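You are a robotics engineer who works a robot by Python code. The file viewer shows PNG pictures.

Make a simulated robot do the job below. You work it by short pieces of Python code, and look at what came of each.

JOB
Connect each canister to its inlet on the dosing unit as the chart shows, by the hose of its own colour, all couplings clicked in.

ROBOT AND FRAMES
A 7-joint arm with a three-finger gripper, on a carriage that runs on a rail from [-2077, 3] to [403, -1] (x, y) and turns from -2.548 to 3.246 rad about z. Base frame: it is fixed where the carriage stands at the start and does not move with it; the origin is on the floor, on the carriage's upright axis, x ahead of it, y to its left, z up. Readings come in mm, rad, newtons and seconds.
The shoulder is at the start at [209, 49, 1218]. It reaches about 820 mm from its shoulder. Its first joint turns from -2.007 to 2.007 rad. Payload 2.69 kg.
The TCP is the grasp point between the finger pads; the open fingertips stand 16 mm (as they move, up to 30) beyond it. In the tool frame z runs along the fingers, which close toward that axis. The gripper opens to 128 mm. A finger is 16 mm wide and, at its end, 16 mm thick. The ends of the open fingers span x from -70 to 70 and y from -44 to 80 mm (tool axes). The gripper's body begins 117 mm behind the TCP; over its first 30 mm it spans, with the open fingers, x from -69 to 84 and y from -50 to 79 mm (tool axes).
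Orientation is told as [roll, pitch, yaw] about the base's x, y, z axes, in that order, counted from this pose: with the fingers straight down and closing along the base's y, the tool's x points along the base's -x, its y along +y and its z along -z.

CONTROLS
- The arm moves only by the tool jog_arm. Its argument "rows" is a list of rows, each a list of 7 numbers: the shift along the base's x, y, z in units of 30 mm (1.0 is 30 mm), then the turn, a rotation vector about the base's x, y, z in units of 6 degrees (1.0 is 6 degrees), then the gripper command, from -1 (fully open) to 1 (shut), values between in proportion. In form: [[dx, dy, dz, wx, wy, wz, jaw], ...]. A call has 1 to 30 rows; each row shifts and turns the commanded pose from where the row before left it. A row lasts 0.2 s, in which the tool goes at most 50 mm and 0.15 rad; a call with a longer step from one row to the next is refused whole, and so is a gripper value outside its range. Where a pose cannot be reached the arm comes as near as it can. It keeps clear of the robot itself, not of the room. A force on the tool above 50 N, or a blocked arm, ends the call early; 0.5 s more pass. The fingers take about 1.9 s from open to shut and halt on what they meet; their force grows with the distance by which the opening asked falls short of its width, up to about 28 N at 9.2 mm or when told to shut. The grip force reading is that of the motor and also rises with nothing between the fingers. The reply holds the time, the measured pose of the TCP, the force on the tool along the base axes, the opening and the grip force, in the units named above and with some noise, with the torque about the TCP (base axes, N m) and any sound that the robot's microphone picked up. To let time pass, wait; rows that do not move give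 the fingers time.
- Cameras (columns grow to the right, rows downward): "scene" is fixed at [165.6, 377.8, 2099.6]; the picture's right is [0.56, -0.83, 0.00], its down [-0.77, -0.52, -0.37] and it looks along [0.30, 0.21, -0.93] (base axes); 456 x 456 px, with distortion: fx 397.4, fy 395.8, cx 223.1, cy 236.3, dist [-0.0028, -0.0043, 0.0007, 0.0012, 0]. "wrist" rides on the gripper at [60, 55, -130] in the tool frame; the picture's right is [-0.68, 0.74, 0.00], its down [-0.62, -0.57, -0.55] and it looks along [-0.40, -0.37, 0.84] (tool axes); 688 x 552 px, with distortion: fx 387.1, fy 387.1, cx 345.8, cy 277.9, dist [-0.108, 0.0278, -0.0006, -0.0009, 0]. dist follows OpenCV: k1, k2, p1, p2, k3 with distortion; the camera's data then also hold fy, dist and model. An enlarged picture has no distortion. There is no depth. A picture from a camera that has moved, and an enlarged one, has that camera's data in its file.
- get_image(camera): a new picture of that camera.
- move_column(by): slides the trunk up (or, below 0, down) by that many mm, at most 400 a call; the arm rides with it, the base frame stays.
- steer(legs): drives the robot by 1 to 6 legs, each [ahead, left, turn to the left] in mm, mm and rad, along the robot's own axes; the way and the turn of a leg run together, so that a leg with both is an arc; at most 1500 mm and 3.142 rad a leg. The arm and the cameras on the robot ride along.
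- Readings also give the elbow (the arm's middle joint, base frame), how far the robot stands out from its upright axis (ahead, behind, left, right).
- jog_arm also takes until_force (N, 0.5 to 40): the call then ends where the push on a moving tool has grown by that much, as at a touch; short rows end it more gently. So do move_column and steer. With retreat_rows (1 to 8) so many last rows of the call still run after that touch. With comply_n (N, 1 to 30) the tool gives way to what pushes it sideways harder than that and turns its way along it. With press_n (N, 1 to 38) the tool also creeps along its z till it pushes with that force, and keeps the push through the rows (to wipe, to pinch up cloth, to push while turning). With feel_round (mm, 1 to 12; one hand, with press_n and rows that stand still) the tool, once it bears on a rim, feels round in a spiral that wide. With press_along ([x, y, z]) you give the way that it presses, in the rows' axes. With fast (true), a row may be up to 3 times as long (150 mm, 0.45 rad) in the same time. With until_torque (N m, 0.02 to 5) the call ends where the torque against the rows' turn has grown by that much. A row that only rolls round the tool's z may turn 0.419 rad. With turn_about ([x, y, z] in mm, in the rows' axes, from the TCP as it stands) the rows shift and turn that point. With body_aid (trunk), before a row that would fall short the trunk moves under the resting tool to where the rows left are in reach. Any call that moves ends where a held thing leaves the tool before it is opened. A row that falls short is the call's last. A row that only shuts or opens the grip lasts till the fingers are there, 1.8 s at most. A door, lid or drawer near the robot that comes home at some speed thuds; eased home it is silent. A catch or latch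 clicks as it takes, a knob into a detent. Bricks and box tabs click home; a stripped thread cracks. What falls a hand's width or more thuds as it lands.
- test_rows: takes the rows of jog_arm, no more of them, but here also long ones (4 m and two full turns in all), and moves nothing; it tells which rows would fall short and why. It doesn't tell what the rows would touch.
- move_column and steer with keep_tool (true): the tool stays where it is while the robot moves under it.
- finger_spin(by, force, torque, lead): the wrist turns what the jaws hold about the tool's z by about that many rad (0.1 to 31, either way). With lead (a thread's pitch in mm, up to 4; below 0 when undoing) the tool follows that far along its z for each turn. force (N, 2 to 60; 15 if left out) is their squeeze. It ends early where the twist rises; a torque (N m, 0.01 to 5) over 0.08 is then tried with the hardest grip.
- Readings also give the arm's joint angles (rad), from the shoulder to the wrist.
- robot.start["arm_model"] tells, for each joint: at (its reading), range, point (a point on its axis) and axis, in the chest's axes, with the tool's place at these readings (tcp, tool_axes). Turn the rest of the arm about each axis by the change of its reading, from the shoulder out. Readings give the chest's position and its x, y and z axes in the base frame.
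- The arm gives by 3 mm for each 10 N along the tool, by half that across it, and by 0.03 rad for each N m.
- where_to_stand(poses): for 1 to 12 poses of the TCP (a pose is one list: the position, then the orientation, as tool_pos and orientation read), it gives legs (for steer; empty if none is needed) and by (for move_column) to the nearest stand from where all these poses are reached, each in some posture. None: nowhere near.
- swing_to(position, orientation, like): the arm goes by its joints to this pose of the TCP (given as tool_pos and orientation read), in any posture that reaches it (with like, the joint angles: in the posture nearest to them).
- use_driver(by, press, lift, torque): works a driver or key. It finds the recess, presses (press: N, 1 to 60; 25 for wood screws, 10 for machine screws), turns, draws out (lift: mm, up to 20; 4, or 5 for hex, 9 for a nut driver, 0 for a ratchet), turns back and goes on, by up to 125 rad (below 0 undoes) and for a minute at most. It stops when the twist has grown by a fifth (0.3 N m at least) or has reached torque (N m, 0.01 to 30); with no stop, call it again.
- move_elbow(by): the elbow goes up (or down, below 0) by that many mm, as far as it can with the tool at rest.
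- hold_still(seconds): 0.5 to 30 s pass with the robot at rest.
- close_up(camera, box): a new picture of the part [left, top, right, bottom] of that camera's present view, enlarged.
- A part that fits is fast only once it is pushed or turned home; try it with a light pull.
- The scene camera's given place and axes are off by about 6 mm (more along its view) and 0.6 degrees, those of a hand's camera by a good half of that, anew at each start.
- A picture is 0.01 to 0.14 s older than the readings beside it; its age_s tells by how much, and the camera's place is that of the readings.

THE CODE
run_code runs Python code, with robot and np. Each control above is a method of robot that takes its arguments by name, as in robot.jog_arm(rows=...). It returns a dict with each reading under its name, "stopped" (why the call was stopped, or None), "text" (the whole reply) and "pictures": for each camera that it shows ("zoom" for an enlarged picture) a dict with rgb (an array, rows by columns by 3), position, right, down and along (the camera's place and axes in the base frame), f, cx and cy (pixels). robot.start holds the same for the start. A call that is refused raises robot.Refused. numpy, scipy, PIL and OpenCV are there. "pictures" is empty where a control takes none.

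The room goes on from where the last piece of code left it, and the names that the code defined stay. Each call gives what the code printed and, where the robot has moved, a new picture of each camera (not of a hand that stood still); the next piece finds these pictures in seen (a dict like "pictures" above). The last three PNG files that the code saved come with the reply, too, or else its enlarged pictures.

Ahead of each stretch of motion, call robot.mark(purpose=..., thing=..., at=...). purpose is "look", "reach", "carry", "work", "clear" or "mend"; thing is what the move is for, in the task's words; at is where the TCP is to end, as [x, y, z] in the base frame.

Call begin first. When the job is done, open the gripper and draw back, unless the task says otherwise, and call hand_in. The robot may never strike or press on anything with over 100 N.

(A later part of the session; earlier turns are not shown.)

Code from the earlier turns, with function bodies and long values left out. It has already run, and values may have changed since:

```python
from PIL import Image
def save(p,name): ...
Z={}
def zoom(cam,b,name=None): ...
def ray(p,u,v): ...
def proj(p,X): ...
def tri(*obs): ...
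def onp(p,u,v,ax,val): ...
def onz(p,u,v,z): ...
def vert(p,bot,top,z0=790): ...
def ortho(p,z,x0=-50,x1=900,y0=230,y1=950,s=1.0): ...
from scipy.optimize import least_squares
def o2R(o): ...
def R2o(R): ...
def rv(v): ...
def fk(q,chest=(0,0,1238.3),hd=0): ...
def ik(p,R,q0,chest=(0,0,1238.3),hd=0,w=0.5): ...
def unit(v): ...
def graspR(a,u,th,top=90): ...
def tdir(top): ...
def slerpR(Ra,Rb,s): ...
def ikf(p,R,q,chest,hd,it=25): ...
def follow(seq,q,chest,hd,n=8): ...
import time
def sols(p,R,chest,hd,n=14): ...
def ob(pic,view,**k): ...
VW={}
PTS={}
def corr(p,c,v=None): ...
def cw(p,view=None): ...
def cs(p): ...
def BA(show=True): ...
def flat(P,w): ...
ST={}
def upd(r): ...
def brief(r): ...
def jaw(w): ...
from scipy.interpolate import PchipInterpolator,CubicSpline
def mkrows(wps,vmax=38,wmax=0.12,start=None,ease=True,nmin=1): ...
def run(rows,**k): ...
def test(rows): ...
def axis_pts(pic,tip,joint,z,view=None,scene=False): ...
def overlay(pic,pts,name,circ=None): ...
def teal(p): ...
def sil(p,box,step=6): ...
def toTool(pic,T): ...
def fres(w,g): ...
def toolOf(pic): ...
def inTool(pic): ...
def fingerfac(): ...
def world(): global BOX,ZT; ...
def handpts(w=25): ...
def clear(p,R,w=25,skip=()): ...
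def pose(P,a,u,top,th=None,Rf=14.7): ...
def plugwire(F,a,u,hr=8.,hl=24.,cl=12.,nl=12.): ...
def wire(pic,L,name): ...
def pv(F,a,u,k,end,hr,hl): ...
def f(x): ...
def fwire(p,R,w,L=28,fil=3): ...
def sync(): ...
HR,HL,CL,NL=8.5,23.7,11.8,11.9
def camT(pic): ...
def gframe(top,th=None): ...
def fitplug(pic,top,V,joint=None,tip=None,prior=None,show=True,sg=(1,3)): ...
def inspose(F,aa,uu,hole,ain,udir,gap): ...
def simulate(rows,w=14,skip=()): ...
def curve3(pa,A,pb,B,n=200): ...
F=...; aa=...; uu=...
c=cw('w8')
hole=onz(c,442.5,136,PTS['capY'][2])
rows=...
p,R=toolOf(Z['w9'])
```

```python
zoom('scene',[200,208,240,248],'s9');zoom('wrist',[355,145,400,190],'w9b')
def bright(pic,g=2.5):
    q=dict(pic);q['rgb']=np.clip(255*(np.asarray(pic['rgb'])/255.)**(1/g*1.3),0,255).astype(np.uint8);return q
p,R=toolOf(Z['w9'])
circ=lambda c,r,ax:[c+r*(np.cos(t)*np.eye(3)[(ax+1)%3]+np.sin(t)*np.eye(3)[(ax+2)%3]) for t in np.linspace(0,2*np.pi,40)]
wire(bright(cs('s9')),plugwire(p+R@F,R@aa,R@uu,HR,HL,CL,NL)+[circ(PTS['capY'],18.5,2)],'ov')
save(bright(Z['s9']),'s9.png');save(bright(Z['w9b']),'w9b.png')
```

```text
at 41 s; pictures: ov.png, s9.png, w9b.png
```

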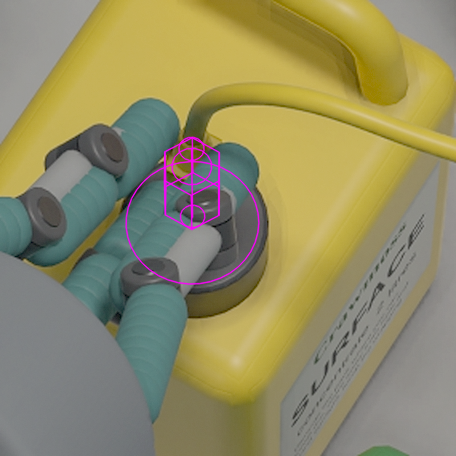

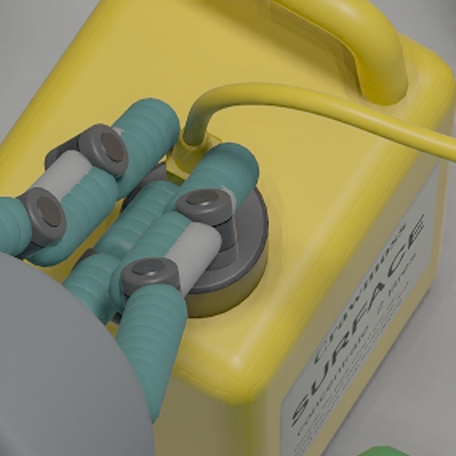

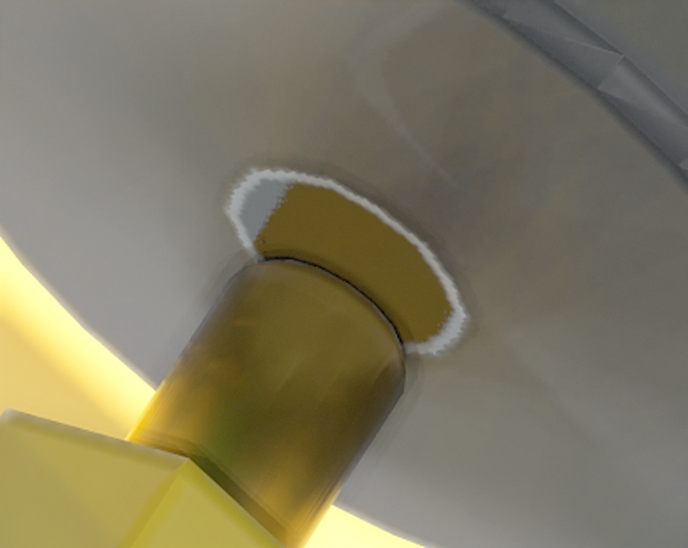

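```python
def fitcirc(P,r=None):
    P=np.array(P);f=lambda x:np.linalg.norm(P-x[:2],axis=1)-(r or x[2])
    s=least_squares(f,np.r_[P.mean(0)+.1,4]);return s.x
c=cw('w9b');zc=PTS['capY'][2]
ring=[onz(c,*q,zc)[:2] for q in [(230,210),(243,181),(270,173),(330,185),(380,215),(430,262),(463,315),(450,343),(420,351),(248,248)]]
arc=[onz(c,*q,zc)[:2] for q in [(260,259),(290,259),(335,277),(365,298),(385,320),(402,345)]]
print(fitcirc(ring),np.array(arc))
o=c['position'][:2];v=unit(np.mean(arc,0)-o);print('view dir',v.round(2).tolist())
for r_ in (3,3.5,4):
    s=least_squares(lambda x:np.linalg.norm(np.array(arc)-x,axis=1)-r_,np.mean(arc,0)+v*3);print(r_,s.x,s.fun)
```

```text
[560.1 672.3   5. ] [[564.6 671.2]
 [562.9 671.5]
 [561.3 672.8]
 [560.8 674.1]
 [560.8 675.4]
 [561.2 676.8]]
view dir [0.9, 0.44]
3 [563.7 674.4] [ 0.3  0.  -0.1 -0.1 -0.   0.4]
3.5 [564.2 674.8] [ 0.1  0.  -0.  -0.  -0.1  0.1]
4 [564.7 675.1] [-0.1  0.   0.1  0.1 -0.1 -0.1]
at 41 s; pictures: none, as the robot has not moved
```

```python
HR,HL,CL,NL=8.66,24.,12.,12.
robot.mark(purpose="work",thing="push yellow hose coupling into the yellow canister",at=[531,668,976])
run([[-1/30,-.6/30,2/30,0,0,0,1],[-2.3/30,-1.4/30,0,0,0,0,1]]+[[0,0,-1.5/30,0,0,0,1]]*9,until_force=5)
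zoom('wrist',[330,120,425,215],'w10');p,R=toolOf(Z['w10']);print(p);save(bright(Z['w10']),'w10.png')
```

```text
t 43.9 p [529.6, 668.0, 981.9] o [-0.915, -0.09, 1.666] F [0.3, -0.1, -0.6] T [0.03, -0.02, 0.02] w 11.9 ff 28.4 q [-0.8, 0.96, 1.24, 1.16, -1.58, 1.01, 0.44] cz 1238.6 STOP stopped in row 10: the force on the tool changed by as much as was asked; the commanded pose now lies on the row's line, as far along as the tool got ["joints allow a turn about the tool's z of: [3.316, -3.665]", "stopped in row 10: the force on the tool changed by as much as was asked; the commanded pose now lies on the row's line, as far along as the tool got"]
[531.3 667.6 981.6]
at 44 s; pictures: scene, wrist, w10.png
```

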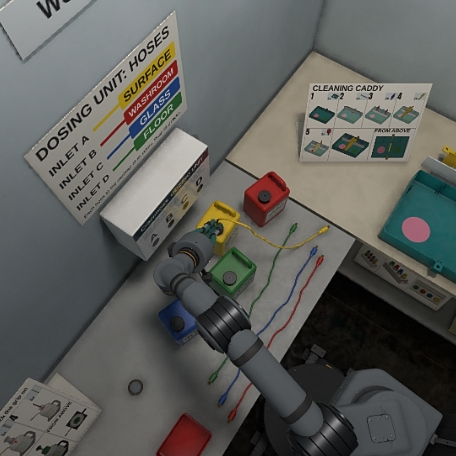

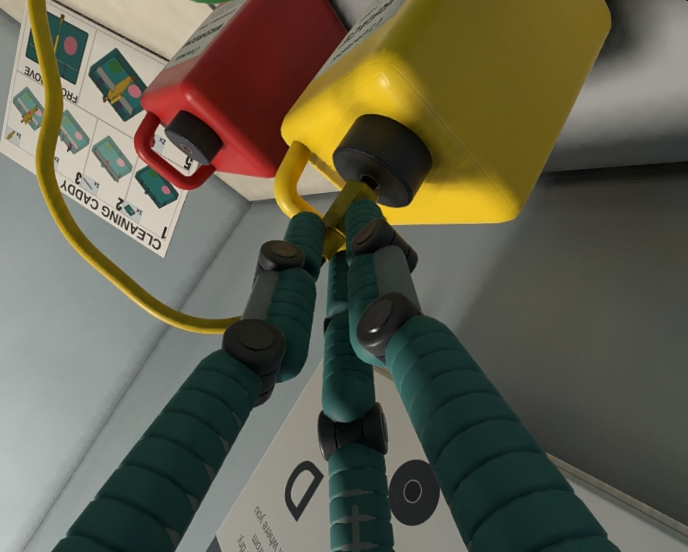

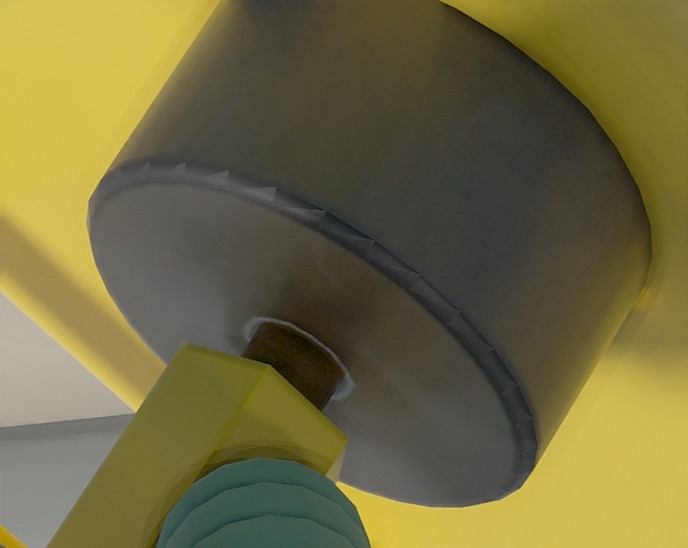

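```python
run([[0,0,-1.2/30,0,0,0,1]]*9,until_force=22)
zoom('wrist',[330,120,425,215],'w11');p,R=toolOf(Z['w11']);print(p);save(bright(Z['w11']),'w11.png')
```

```text
t 46.1 p [529.3, 666.4, 976.4] o [-0.922, -0.093, 1.662] F [-1.5, -2.2, 8.4] T [-0.02, -0.18, -0.04] w 11.9 ff 27.2 q [-0.8, 0.95, 1.26, 1.14, -1.6, 1.01, 0.45] cz 1237.9 STOP None ["joints allow a turn about the tool's z of: [3.316, -3.665]", 'heard: snap']
[531.6 667.5 976.9]
at 46 s; pictures: scene, wrist, w11.png
```

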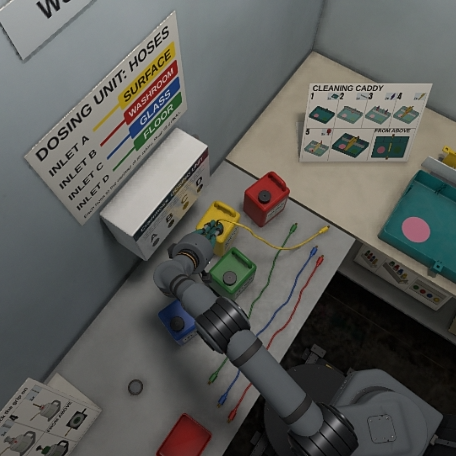

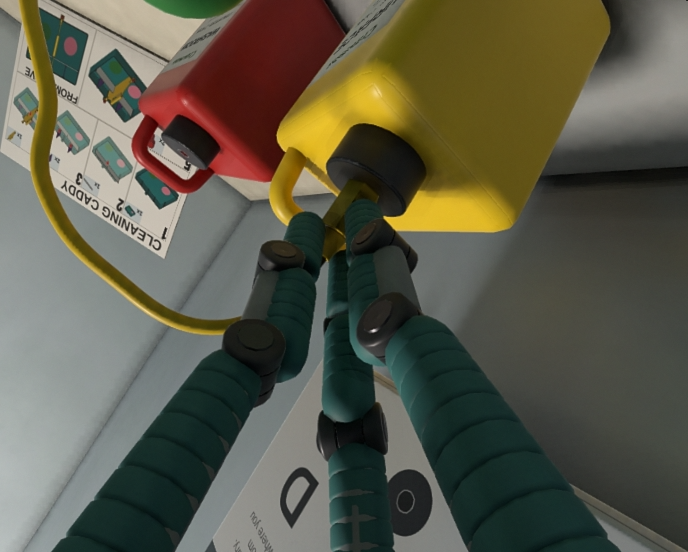

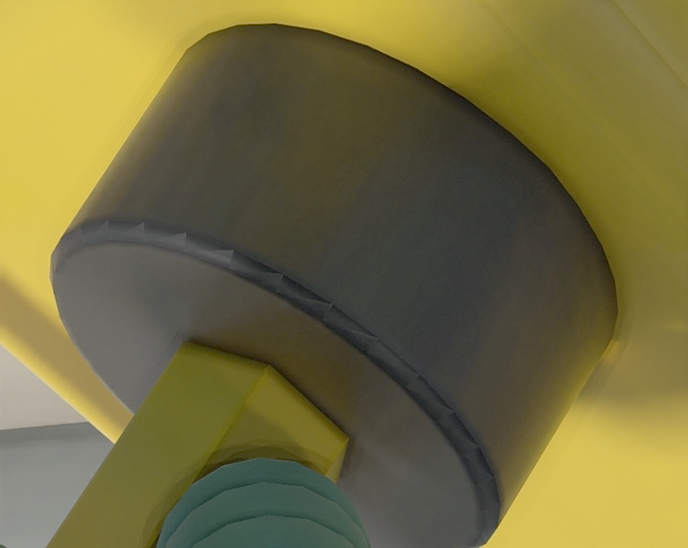

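```python
robot.mark(purpose="work",thing="light pull on the yellow canister coupling",at=[531,667,978])
run([[0,0,1.2/30,0,0,0,1]]*5+[[0,0,0,0,0,0,1]]*2,until_force=13)
zoom('wrist',[330,120,425,215],'w12');save(bright(Z['w12']),'w12.png')
V=[(0,0,(185,342)),(1,0,(267,365)),(2,0,(348,438))]
F1,a1,u1=fitplug('w11',90,V,prior=True,show=False,sg=(3,3))
p,R=toolOf(Z['w11']);print(p+R@F1,R@a1,PTS['capY'])
F1,a1,u1=fitplug('w8',90,[(0,0,(273,275)),(1,0,(324,289)),(2,0,(370,333)),(1,1,(224,443))],tip=(360,251),prior=True,show=False,sg=(3,3))
print(p+R@F1,(R@a1).round(3).tolist())
```

```text
t 47.6 p [529.7, 666.5, 976.7] o [-0.911, -0.088, 1.664] F [0.2, 0.6, -2.0] T [0.0, 0.02, 0.0] w 11.9 ff 28.1 q [-0.8, 0.95, 1.25, 1.15, -1.58, 1.0, 0.44] cz 1237.8 STOP None ['mean force: [0.3, 0.1, -1.97]', "joints allow a turn about the tool's z of: [3.316, -3.665]"]
cone pt rel. pinch (a,s,u) [ 1.4  0.7 -0.1] tip [42.3  3.7  6. ] yaw,pitch [4.3 8.5] roll 2.7 res 0.2
[555.1 670.5 936.7] [-0.  0. -1.] [557.7 671.7 935.4]
cone pt rel. pinch (a,s,u) [0.7 1.  1.4] tip [41.9  4.2  5.5] yaw,pitch [4.5 5.7] roll -1.2 res 1.1
[555.  670.  937.1] [0.016, 0.017, -1.0]
at 48 s; pictures: scene, wrist, w12.png
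```

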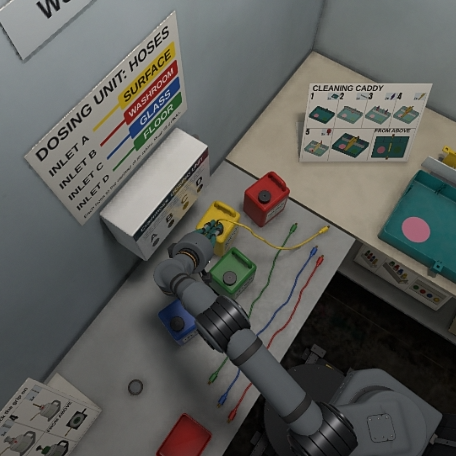

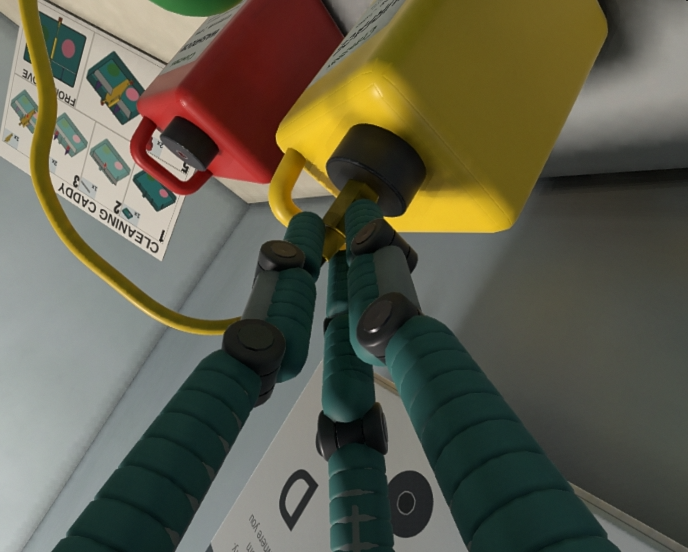

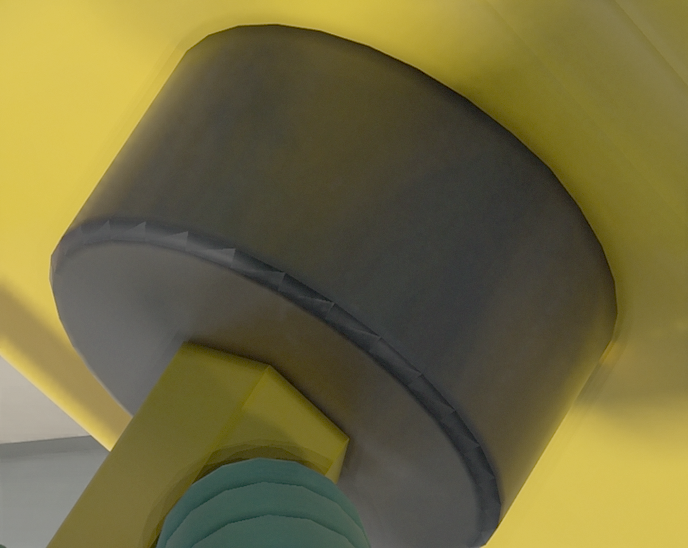

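```python
sync();p,R=ST['p'],ST['R']
robot.mark(purpose="clear",thing="yellow canister coupling",at=[float(x) for x in p-70*R[:,2]+[0,-10,15]])
rows=[[0,0,-1/30,0,0,0,jaw(30)],[0,0,0,0,0,0,jaw(30)]]+mkrows([(p-70*R[:,2]+[0,-10,15],R,jaw(30))],vmax=22,start=(p,R,jaw(30)))
run(rows)
zoom('scene',[200,180,350,330],'s13');zoom('scene',[295,205,350,260],'s13b')
```

```text
t 49.6 p [476.0, 648.1, 1035.3] o [-0.913, -0.09, 1.665] F [-1.4, -0.6, -0.3] T [0.0, 0.05, -0.01] w 29.8 ff 0.1 q [-0.92, 1.0, 1.06, 1.32, -1.54, 1.08, 0.41] cz 1237.9 STOP None ["joints allow a turn about the tool's z of: [3.491, -3.665]"]
at 50 s; pictures: scene, wrist, s13.png, s13b.png
```

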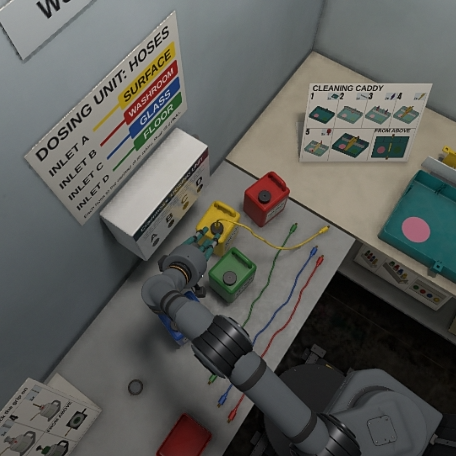

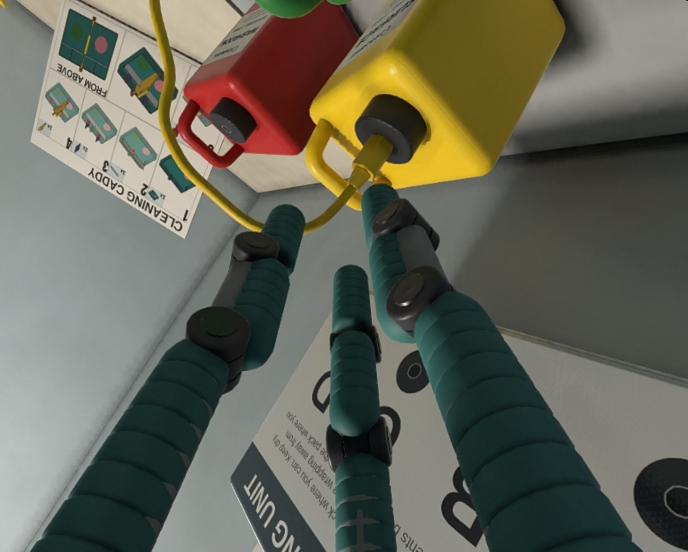

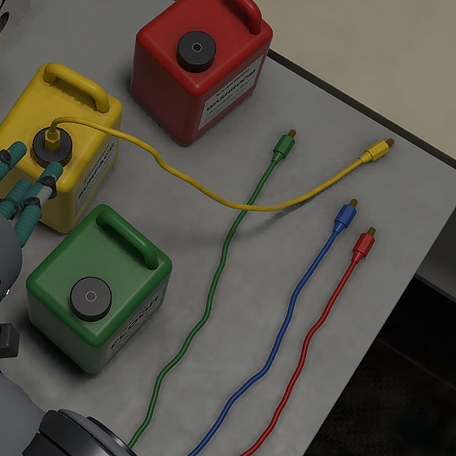

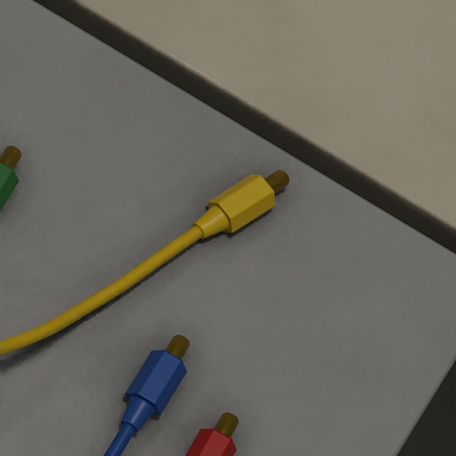

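```python
W13=seen['wrist']
curve3(cw(W13),[(340,203),(310,226),(250,224),(200,183),(172,145),(164,110),(168,70),(160,20)],cs('s13'),[(53,130),(62,120),(85,122),(120,135),(150,150),(160,158),(165,167),(185,177),(210,194),(235,205),(260,208),(290,202),(320,188),(345,172),(362,159)])
j,a,L=axis_pts('s13b',(283,179),(198,232),769,scene=True);print(j,a.round(3).tolist(),L)
for z in (772,790,820): print(z,[onz(cs('s13'),*q,z) for q in [(345,172),(320,188),(290,202),(260,208),(235,205),(210,194)]])
print(onz(cs('s13b'),250,132,762),onz(cs('s13b'),258,122,790))
for top in (90,330):
    pg,Rg=pose(j+a*6.5,a,[0,0,1],top);print(pg,clear(pg,Rg),[np.round(q,1).tolist() for q in sols(pg,Rg,ST['chest'],ST['hd'])])
```

```text
(340, 203) [(0, array([553.5, 667.5, 986.6]))]
(310, 226) [(4, array([ 553.2,  660.3, 1009.2]))]
(250, 224) [(22, array([ 564.8,  634. , 1026.9]))]
(200, 183) [(42, array([ 573.6,  601.1, 1023.8]))]
(172, 145) [(56, array([ 579.4,  578.8, 1015.4]))]
(164, 110) [(65, array([ 584.7,  565.3, 1001.8]))]
(168, 70) [(74, array([586.3, 554. , 982.5]))]
(160, 20) [(87, array([597.1, 534.1, 959.5]))]
[805.6 400.6 769. ] [0.922, -0.386, 0.0] 46.74502586354692
772 [array([781.2, 408.9, 772. ]), array([746.9, 422.9, 772. ]), array([711.7, 442.7, 772. ]), array([685.3, 467.6, 772. ]), array([671.7, 493.5, 772. ]), array([666.6, 524.9, 772. ])]
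790 [array([772.9, 408.5, 790. ]), array([739. , 422.2, 790. ]), array([704.3, 441.8, 790. ]), array([678.2, 466.4, 790. ]), array([664.9, 491.9, 790. ]), array([659.9, 522.9, 790. ])]
820 [array([759. , 407.7, 820. ]), array([725.9, 421.2, 820. ]), array([692. , 440.3, 820. ]), array([666.5, 464.3, 820. ]), array([653.5, 489.3, 820. ]), array([648.6, 519.5, 820. ])]
[863.8 405.7 762. ] [855.3 404.6 790. ]
[800.5 402.8 792.1] [('table', 14), ('R', 51), ('Gh', 54)] [[0.5, 0.0, 1.5, 1.4, 1.7, -0.9, 1.5], [1.1, -0.7, 1.6, 1.3, -1.6, 0.9, -2.2]]
[800.5 402.8 792.1] [('table', 14), ('Gh', 54), ('G', 72)] [[-0.5, 1.4, 2.0, 0.1, 2.4, -1.0, 2.4], [0.8, -0.4, 1.5, 1.4, -1.7, 0.9, -0.0]]
at 50 s; pictures: none, as the robot has not moved
```

```python
from scipy.optimize import minimize
NS=27;LH=555.;ls=LH/NS
def holo(T,d0,d1):
    d=d0.copy()
    for i in range(len(T)-1):
        a_,b_=T[i],T[i+1];d=d-(d@b_)/(1+a_@b_)*(a_+b_)
    return np.arctan2(np.cross(d,d1)@T[-1],d@d1),d
def rod(X,t0,d0,t1=None,d1=None,Lg=110,tw0=0,pin=True,boxes=None,gj=.8,it=400):
    EI=Lg**3;X=X.copy();ks=40*EI/ls**3;kc=3*EI/ls**3/10;st={'tw':tw0}
    bx=[BOX[k] for k in (boxes or BOX) if k!='wall']
    def f(x):
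        Y=X.copy();n=len(x)//3;Y[1:1+n]=x.reshape(-1,3);e=np.diff(Y,axis=0);l=np.linalg.norm(e,axis=1);t=e/l[:,None]
        T=np.vstack([t0,t]+([t1] if t1 is not None else []));wb=np.ones(len(T)-1);wb[0]=2
        if t1 is not None: wb[-1]=2
        E=.5*ks*((l-ls)**2).sum()+EI/ls*(wb*(1-(T[:-1]*T[1:]).sum(1))).sum()+ls*(Y[:,2]-900).sum()
        gT=np.zeros_like(T);gT[:-1]-=EI/ls*wb[:,None]*T[1:];gT[1:]-=EI/ls*wb[:,None]*T[:-1]
        gt=gT[1:NS+1];ge=(gt-t*(gt*t).sum(1)[:,None])/l[:,None]+ks*(l-ls)[:,None]*t
        if d1 is not None:
            th=holo(T,d0,d1)[0];th+=2*np.pi*np.round((tw0-th)/2/np.pi);st['tw']=th
            kb=2*np.cross(T[:-1],T[1:])/(1+(T[:-1]*T[1:]).sum(1))[:,None]
            E+=.5*gj*EI/LH*th*th;ge+=gj*EI/LH*th*(kb[:-1]+kb[1:])/(2*l[:,None])
        g=np.zeros_like(Y);g[1:]+=ge;g[:-1]-=ge;g[:,2]+=ls
        for c,Rb,h in bx:
            q=(Y-c)@Rb;dd=h+4-abs(q);k=dd.argmin(1);pen=dd.min(1);m=pen>0
            if m.any():
                E+=.5*kc*(pen[m]**2).sum();g[m]-=(kc*pen[m]*np.sign(q[m,k[m]]))[:,None]*Rb.T[k[m]]
        return E/EI*100,g[1:1+n].ravel()/EI*100
    n=NS-1 if pin else NS
    s=minimize(f,X[1:1+n].ravel(),jac=True,method='L-BFGS-B',options=dict(maxiter=it,maxcor=30,ftol=1e-11,gtol=1e-6));f(s.x);X[1:1+n]=s.x.reshape(-1,3)
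    return X,st['tw']
def resamp(P):
    P=np.array(P,float);t=np.r_[0,np.cumsum(np.linalg.norm(np.diff(P,axis=0),axis=1))];return CubicSpline(t,P)(np.linspace(0,t[-1],NS+1)),t[-1]
obsY=[(557,671,972),(553,660,1009),(565,634,1027),(574,601,1024),(585,565,1002),(597,534,960),(622,503,885),(660,465,822),(700,440,790),(745,423,775),(806,401,769)]
X0,L_=resamp(obsY);print(L_)
t_=time.time()
for Lg in (60,90,130):
    X,_=rod(X0,np.array([0,0,1.]),None,a,Lg=Lg,it=1500);print(Lg,X[2::3].round(0).tolist())
print(time.time()-t_)
```

```text
544.3664230084139
60 [[549.0, 640.0, 980.0], [543.0, 616.0, 924.0], [545.0, 607.0, 863.0], [558.0, 590.0, 805.0], [591.0, 556.0, 768.0], [635.0, 514.0, 762.0], [683.0, 474.0, 763.0], [733.0, 439.0, 764.0], [787.0, 409.0, 768.0]]
90 [[553.0, 645.0, 999.0], [547.0, 594.0, 970.0], [547.0, 567.0, 915.0], [557.0, 548.0, 857.0], [582.0, 525.0, 806.0], [624.0, 495.0, 773.0], [677.0, 464.0, 765.0], [731.0, 435.0, 766.0], [787.0, 409.0, 768.0]]
130 [[558.0, 653.0, 1008.0], [561.0, 594.0, 1015.0], [567.0, 546.0, 978.0], [577.0, 514.0, 927.0], [596.0, 491.0, 873.0], [628.0, 471.0, 824.0], [674.0, 451.0, 789.0], [729.0, 431.0, 772.0], [787.0, 409.0, 769.0]]
1.759779930114746
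at 50 s; pictures: none, as the robot has not moved
```

```python
from PIL import ImageDraw
LG=140;UP=np.array([0,0,1.])
def carry(X,path,n=5,boxes=None,tw=0,d0=None):
    """path: list of (joint position, Rplug with columns a,s,u); first = present"""
    if d0 is None:
        T=np.vstack([UP,[unit(e) for e in np.diff(X,axis=0)],path[0][1][:,0]])[::-1];d0=holo(T,path[0][1][:,2],UP)[1]
    out=[]
    for (p0,Ra),(p1,Rb) in zip(path[:-1],path[1:]):
        for s in np.linspace(0,1,n+1)[1:]:
            R=slerpR(Ra,Rb,s);d=p0+(p1-p0)*s-X[-1];X=X+np.outer(np.linspace(0,1,NS+1)**2,d)
            X,tw=rod(X,UP,d0,R[:,0],R[:,2],LG,tw,boxes=boxes,it=500)
        out.append((X,tw))
    return out
def plugR(a,u): a=unit(a);u=np.array(u,float);u=unit(u-a*(u@a));return np.stack([a,np.cross(u,a),u],1)
def draw(curves,name='plan.png'):
    im=Image.new('RGB',(1500,700),'white');d=ImageDraw.Draw(im)
    T=lambda P:(P[0]-100,900-P[1]);Sd=lambda P:(850+P[1]-250,1350-P[2])
    for k,(c,Rb,h) in BOX.items():
        if k=='wall': continue
        C=[c+Rb@(h*[sx,sy,1]) for sx,sy in ((-1,-1),(1,-1),(1,1),(-1,1),(-1,-1))];d.line([T(x) for x in C],fill='gray')
        hy=abs(Rb[1,:2])@h[:2];d.rectangle([*Sd(c+[0,-hy,h[2]]),*Sd(c+[0,hy,-h[2]])],outline='gray')
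    for X,col in curves:
        d.line([T(x) for x in X],fill=col,width=3);d.line([Sd(x) for x in X],fill=col,width=3)
    im.save(name)
XY,_=rod(X0,UP,None,a,Lg=LG,it=1500);jY,aY=j.copy(),a.copy()
cur=[(XY,'gold')];t_=time.time()
for roll,col in ((0,'red'),(50,'green'),(-50,'blue')):
    Re=rv([0,np.radians(roll),0])@plugR([0,1,0],UP)
    path=[(jY,plugR(aY,UP)),(np.array([720,430,960.]),plugR([1,.3,0],UP)),(np.array([560,520,1080.]),plugR([.4,1,0],UP)),(PTS['A']+[0,-110,10],Re),(PTS['A']+[0,-36,0],Re)]
    o=carry(XY,path,4,boxes=['Y','G','Yh','Gh','Gc','table','unit','R']);print(roll,[round(np.degrees(x[1])) for x in o]);cur.append((o[-1][0],col))
    if roll==0: cur+=[(x[0],'pink') for x in o[:-1]]
draw(cur);print(time.time()-t_)
```

```text
0 [-36, 8, 36, 8]
50 [-36, 8, 75, 54]
-50 [-36, 8, -6, -36]
20.417033195495605
at 50 s; pictures: plan.png
```

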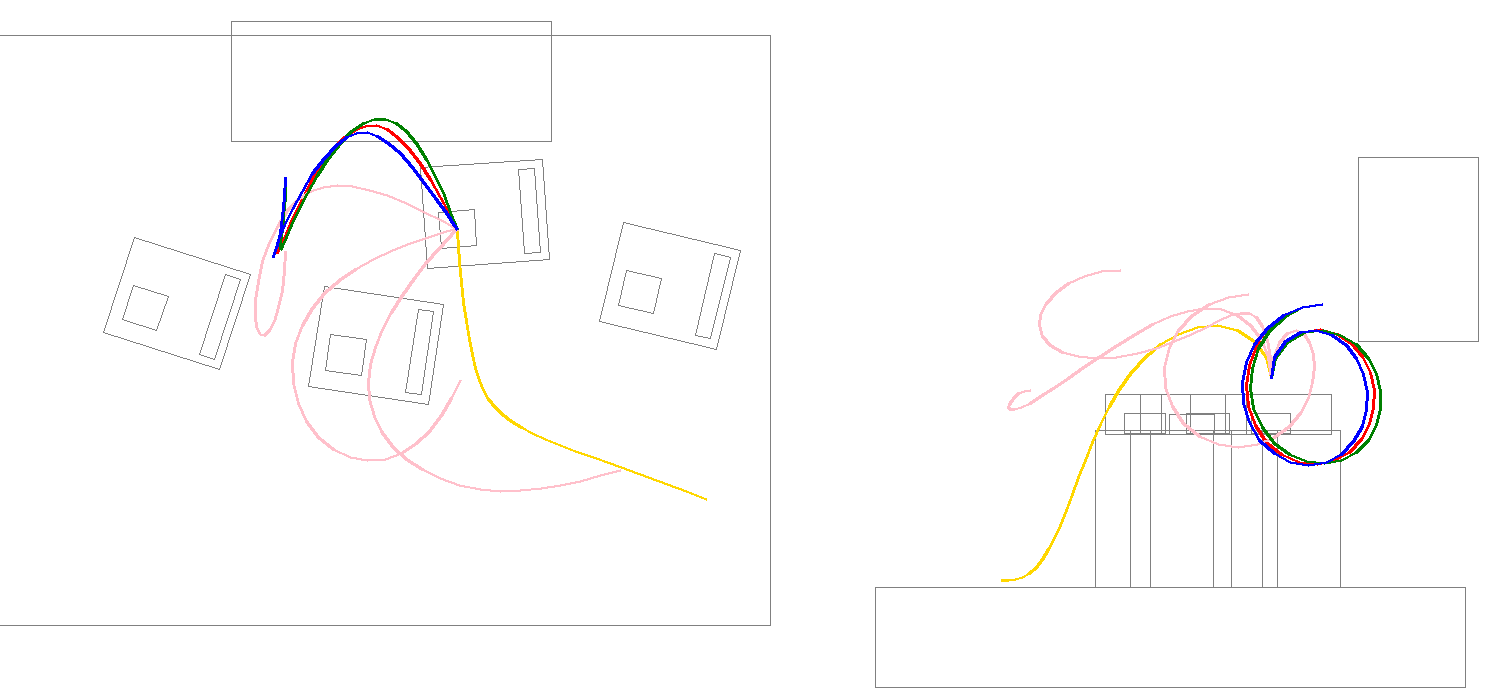

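```python
HOSE={'y':resamp(obsY)[0]}
def hclear(p,R,w=22):
    H=handpts(w);H=np.vstack([H,[[*((w/2+8)*tdir(a_)[:2]),22,9] for a_ in (90,210,330)]]);X=p+H[:,:3]@R.T;o={}
    for k,C in HOSE.items():
        Cf=np.stack([np.interp(np.linspace(0,len(C)-1,120),np.arange(len(C)),C[:,i]) for i in range(3)],1)
        o[k]=round(float((np.linalg.norm(X[:,None]-Cf[None],axis=2)-H[:,3:4]).min()-3))
    return o
def simulate(rows,skip=(),verbose=False):
    p,R,q=ST['p'].copy(),ST['R'].copy(),ST['q'].copy();worst=(None,1e9);em=0;hs=[]
    for i,r_ in enumerate(rows):
        p=p+np.array(r_[:3])*30;R=rv(np.array(r_[3:6])*np.radians(6))@R;w=(1-r_[6])*64 if r_[6]<1 else 13
        c=clear(p,R,w,skip)[0]
        if c[1]<worst[1]: worst=(c[0],c[1],i)
        if HOSE: hs.append(min(hclear(p,R,w).values()))
        q,e=ikf(p,R,q,ST['chest'],ST['hd']);em=max(em,e)
    print('worst clearance',worst,'end q',np.round(q,2).tolist(),'ik err',round(em,1),'hose',hs)
sync();j,a=jY,aY;top=330
pg,Rg=pose(j+a*6.5,a,UP,top);pre=pg-50*Rg[:,2]+[0,0,8]
wps=[([490,540,1120],slerpR(ST['R'],Rg,.3),jaw(26)),([690,430,1050],slerpR(ST['R'],Rg,.9),jaw(24)),(pre+[-8,0,70],Rg,jaw(22)),(pre,Rg,jaw(22))]
rows=mkrows(wps,vmax=36);simulate(rows);test(rows);print(hclear(pg,Rg))
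```

```text
worst clearance ('table', 59, 18) end q [-0.31, 1.08, 1.47, 1.23, -1.72, 0.79, -0.34] ik err 0.0 hose [52, 63, 81, 96, 103, 101, 97, 98, 107, 116, 120, 110, 92, 73, 55, 41, 28, 17, 11]
19 rows: every row is in reach
{'y': 4}
at 50 s; pictures: scene, wrist
```

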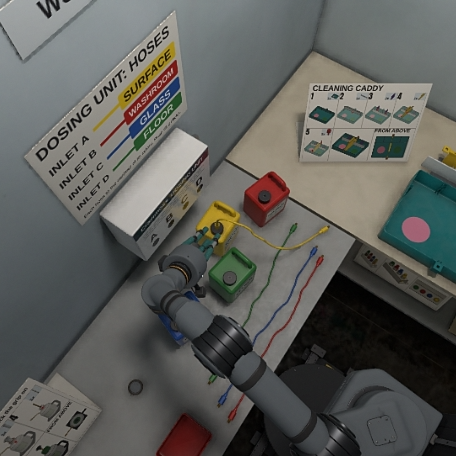

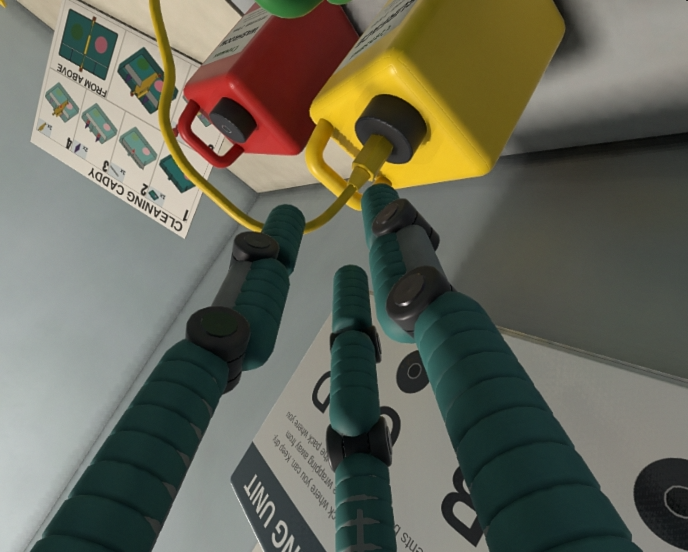

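```python
wps=[([510,530,1080],slerpR(ST['R'],Rg,.35),jaw(26)),([690,430,1000],slerpR(ST['R'],Rg,.9),jaw(24)),(pre+[-8,0,60],Rg,jaw(22)),(pre,Rg,jaw(22))]
rows=mkrows(wps,vmax=36);simulate(rows)
robot.mark(purpose="reach",thing="yellow hose, free coupling",at=[float(x) for x in pg])
run(rows)
zoom('wrist',[265,110,425,270],'w14');zoom('scene',[295,205,350,260],'s14')
wire(cw('w14'),plugwire(j+a*36,a,UP,HR,HL,CL,NL),'ov');save(Z['w14'],'w14.png');save(Z['s14'],'s14.png')
```

```text
worst clearance ('table', 59, 16) end q [-0.29, 1.06, 1.46, 1.25, -1.73, 0.79, -0.32] ik err 0.0 hose [49, 54, 60, 65, 68, 66, 68, 76, 84, 87, 79, 64, 50, 40, 28, 17, 11]
t 53.5 p [769.2, 417.0, 833.7] o [-0.452, 0.647, 2.064] F [0.1, -0.7, 0.5] T [0.02, 0.01, 0.0] w 22.4 ff 0.0 q [-0.29, 1.06, 1.46, 1.25, -1.74, 0.79, -0.31] cz 1237.6 STOP None ["joints allow a turn about the tool's z of: [4.363, -2.967]"]
at 54 s; pictures: scene, wrist, ov.png, w14.png, s14.png
```

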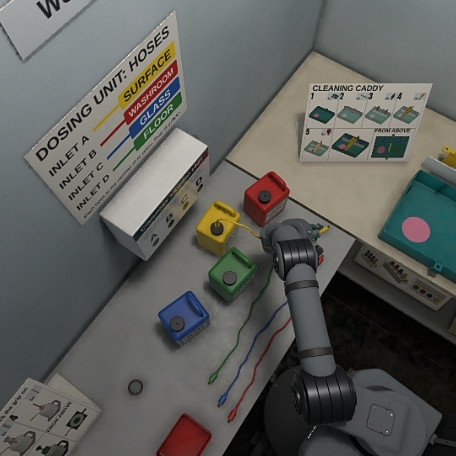

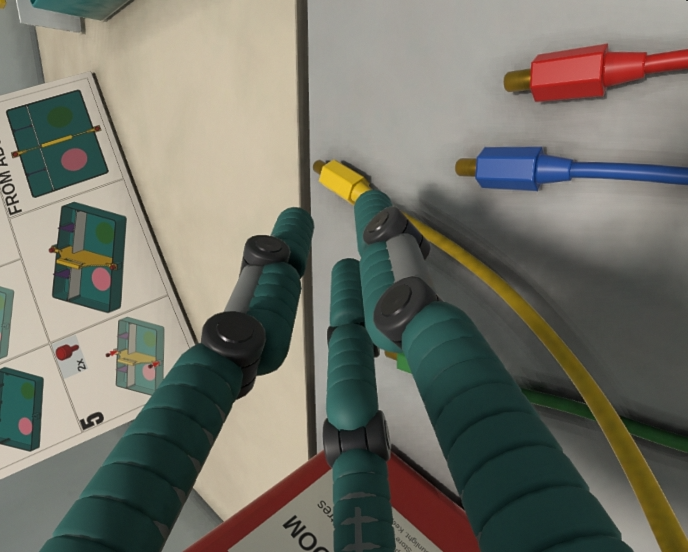

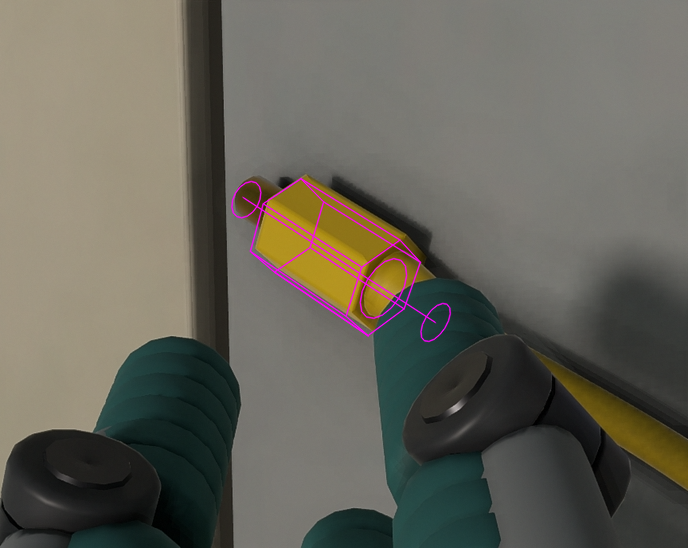

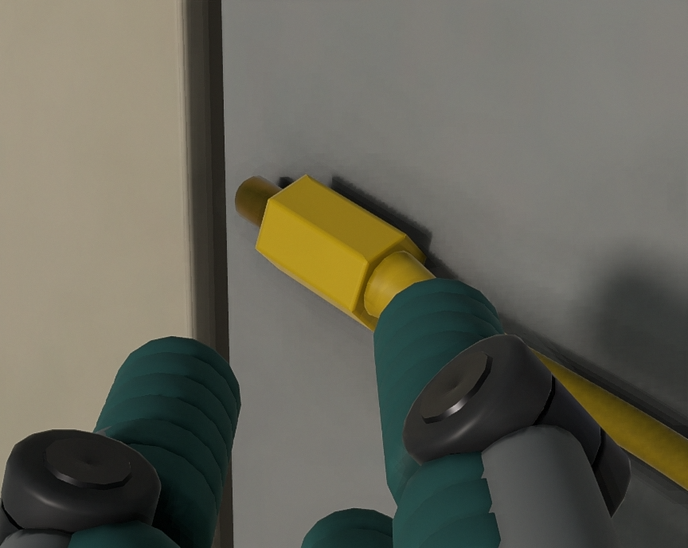

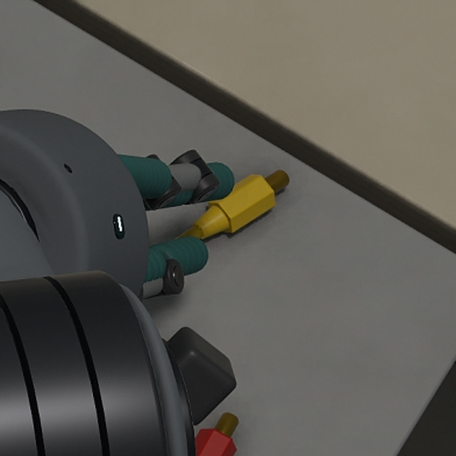

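```python
F,aa,uu=fitplug('w14',330,[(3,0,(307,175)),(2,0,(269,200)),(1,0,(256,248)),(3,1,(407,236)),(2,1,(367,262)),(1,1,(353,313)),(4,1,(426,259))],tip=(250,198))
p,R=toolOf(Z['w14']);p=(p+np.array(ST['r']['tool_pos']))/2
Fw=p+R@F;aw=R@aa;cam=p+R@camT('w14')['position'];print(Fw,aw.round(3).tolist(),j+a*36)
Cw=Fw-aw*(HL+5.5);Cw=cam+(Cw-cam)*(769.2-cam[2])/(Cw[2]-cam[2]);print('cone on plane',Cw,j+a*6.5)
```

```text
cone pt rel. pinch (a,s,u) [ 32.4  -2.  -43. ] tip [ 73.9  -1.4 -43.6] yaw,pitch [ 0.8 -0.9] roll -0.3 res 1.0
[837.2 386.7 768.2] [0.927, -0.375, -0.012] [838.9 386.7 769. ]
cone on plane [809.4 397.7 769.2] [811.6 398.1 769. ]
at 54 s; pictures: ov.png
```

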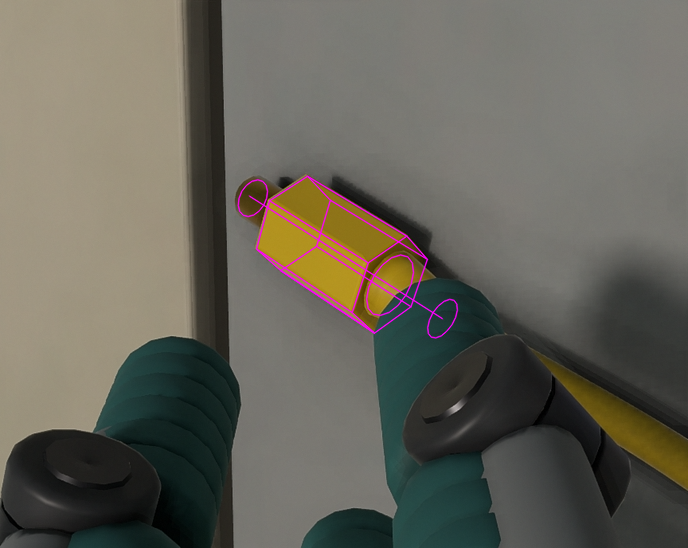

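```python
def descend(rel,top,w=22):
    sync();p,R=ST['p'],ST['R'];a0,s0,u0=[R@x for x in gframe(top)]
    tgt=p+a0*rel[0]+s0*rel[1]+u0*rel[2]
    rows=mkrows([(tgt+[0,0,6],R,jaw(w))],vmax=15)
    r=run(rows)
    if r['stopped']: return r
    return run([[0,0,-1.5/30,0,0,0,jaw(w)]]*2+[[0,0,-1/30,0,0,0,jaw(w)]]*7,until_force=2.2)
descend([32,-1.7,-43],330)
zoom('wrist',[265,140,425,300],'w15');zoom('scene',[295,205,350,260],'s15')
```

```text
t 55.0 p [797.8, 401.9, 797.8] o [-0.452, 0.647, 2.064] F [0.1, -0.5, -0.7] T [0.01, 0.01, 0.0] w 22.4 ff 0.2 q [-0.18, 1.0, 1.59, 1.12, -1.76, 0.77, -0.32] cz 1237.6 STOP None ["joints allow a turn about the tool's z of: [4.189, -2.967]"]
t 56.8 p [797.6, 402.8, 793.5] o [-0.452, 0.647, 2.064] F [-1.0, -0.8, 0.2] T [-0.01, -0.02, 0.02] w 22.4 ff 0.1 q [-0.17, 0.99, 1.61, 1.1, -1.77, 0.77, -0.32] cz 1237.5 STOP stopped in row 7: the force on the tool changed by as much as was asked; the commanded pose now lies on the row's line, as far along as the tool got ["joints allow a turn about the tool's z of: [4.189, -2.967]", "stopped in row 7: the force on the tool changed by as much as was asked; the commanded pose now lies on the row's line, as far along as the tool got"]
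at 57 s; pictures: scene, wrist, w15.png, s15.png
```

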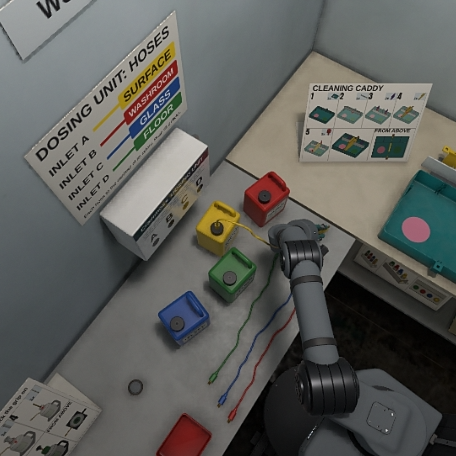

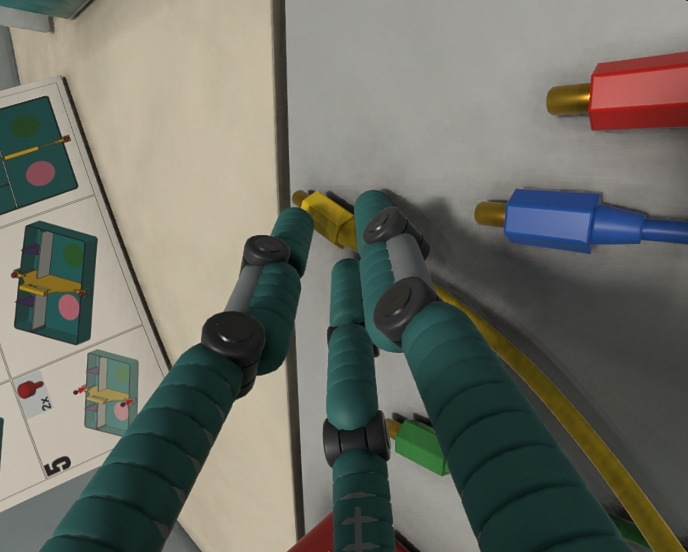

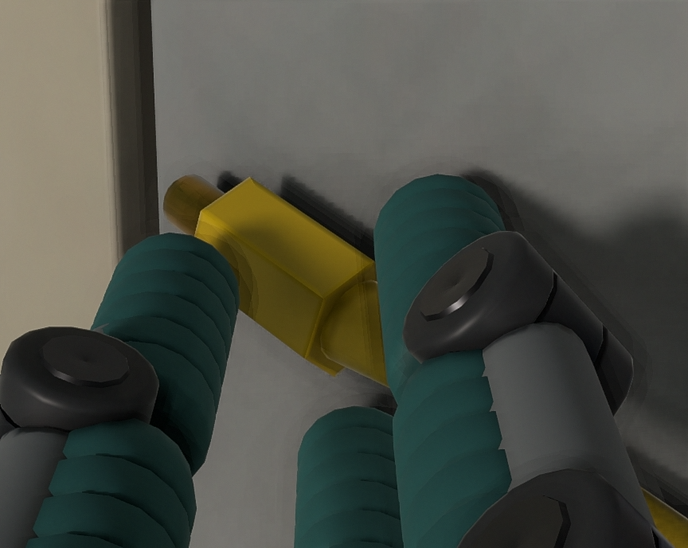

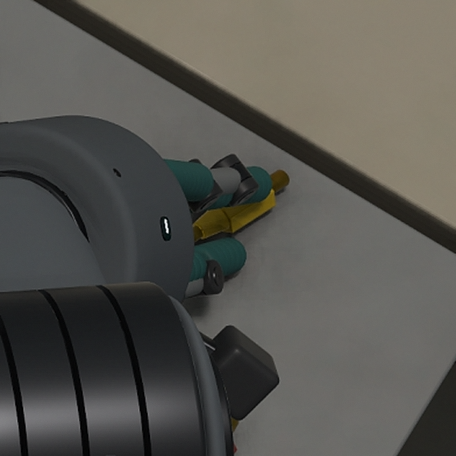

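```python
F,aa,uu=fitplug('w15',330,[(3,0,(251,177)),(2,0,(200,210)),(3,1,(375,261)),(2,1,(324,299)),(1,1,(305,356)),(0,1,(334,376))],tip=(184,203))
def pinch(top,da=0,ds=0):
    R=ST['R'];a0,s0,u0=[R@x for x in gframe(top)];d=(a0*da+s0*ds)/30
    return run([[*d,0,0,0,jaw(19)],[0,0,-.7/30,0,0,0,jaw(15)],[0,0,-.7/30,0,0,0,jaw(11)],[0,0,0,0,0,0,1.0]])
```

```text
cone pt rel. pinch (a,s,u) [ 1.  -0.9 -1.5] tip [42.5  0.1 -2.1] yaw,pitch [ 1.3 -0.9] roll -0.8 res 2.0
at 57 s; pictures: ov.png
```

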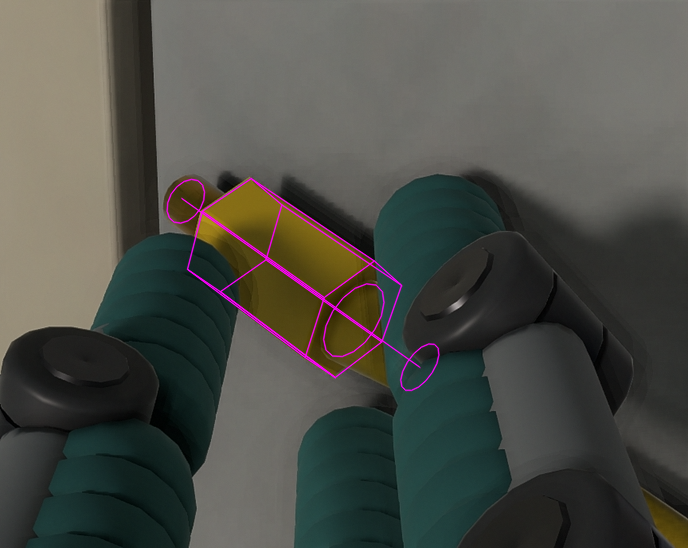

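```python
pinch(330,.5,-.4)
zoom('wrist',[265,140,425,300],'w16')
```

```text
t 58.0 p [797.9, 401.8, 790.7] o [-0.452, 0.647, 2.064] F [-0.1, 0.5, 0.1] T [-0.01, -0.01, -0.01] w 14.3 ff 27.5 q [-0.17, 0.99, 1.61, 1.1, -1.77, 0.77, -0.31] cz 1237.5 STOP None ["joints allow a turn about the tool's z of: [4.189, -2.967]"]
at 58 s; pictures: scene, wrist, w16.png
```

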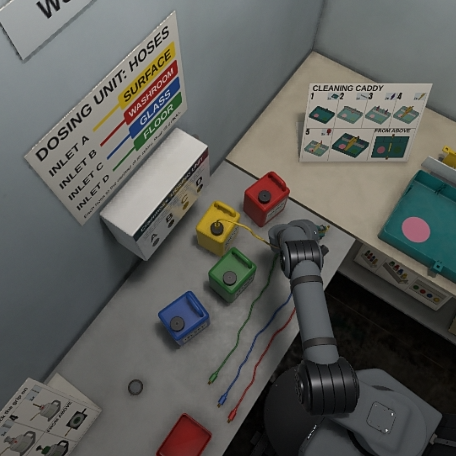

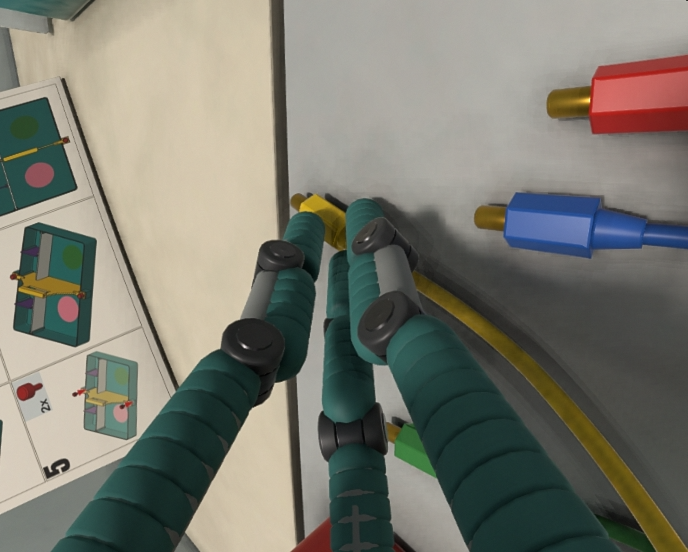

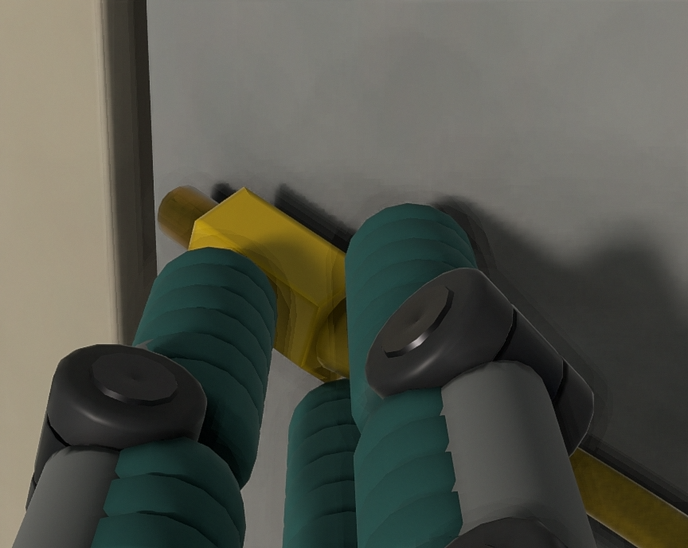

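```python
F,aa,uu=fitplug('w16',330,[(3,0,(244,186)),(2,0,(194,221)),(2,1,(320,308))],tip=(178,212),prior=True)
sync()
def plug2tool(jp,Rp,F,aa,uu):
    R=Rp@plugR(aa,uu).T;return np.array(jp,float)-R@(F-aa*36),R
Re=plugR([0,1,0],UP)
path=[(jY,plugR(aY,UP)),(jY+[-8,3,50],plugR(aY,UP)),(np.array([735,430,980.]),plugR([1,.25,0],UP)),(np.array([560,540,1125.]),plugR([.4,1,0],UP)),(np.array([400,645,1100.]),Re),(PTS['A']+[0,-36-22,0],Re)]
o=carry(XY,path,3,boxes=['Y','G','Yh','Gh','Gc','table','unit','R','B','Bh']);print([round(np.degrees(x[1])) for x in o])
draw([(x[0],c) for x,c in zip(o,['gold','pink','red','green','blue'])])
HOSE={}
wps=[(*plug2tool(*x,F,aa,uu),1.) for x in path[1:]]
rows=mkrows(wps,vmax=32,wmax=.1);simulate(rows);test(rows)
```

```text
cone pt rel. pinch (a,s,u) [-0.5 -0.9  0.5] tip [41.   0.8 -0. ] yaw,pitch [ 2.3 -0.8] roll 1.0 res 1.5
[-21, -28, 28, 45, 13]
worst clearance ('table', 26, 0) end q [-1.37, 1.81, 0.92, 1.31, -1.95, -0.44, -0.74] ik err 0.1 hose []
28 rows: every row is in reach
at 58 s; pictures: scene, wrist, ov.png, plan.png
```

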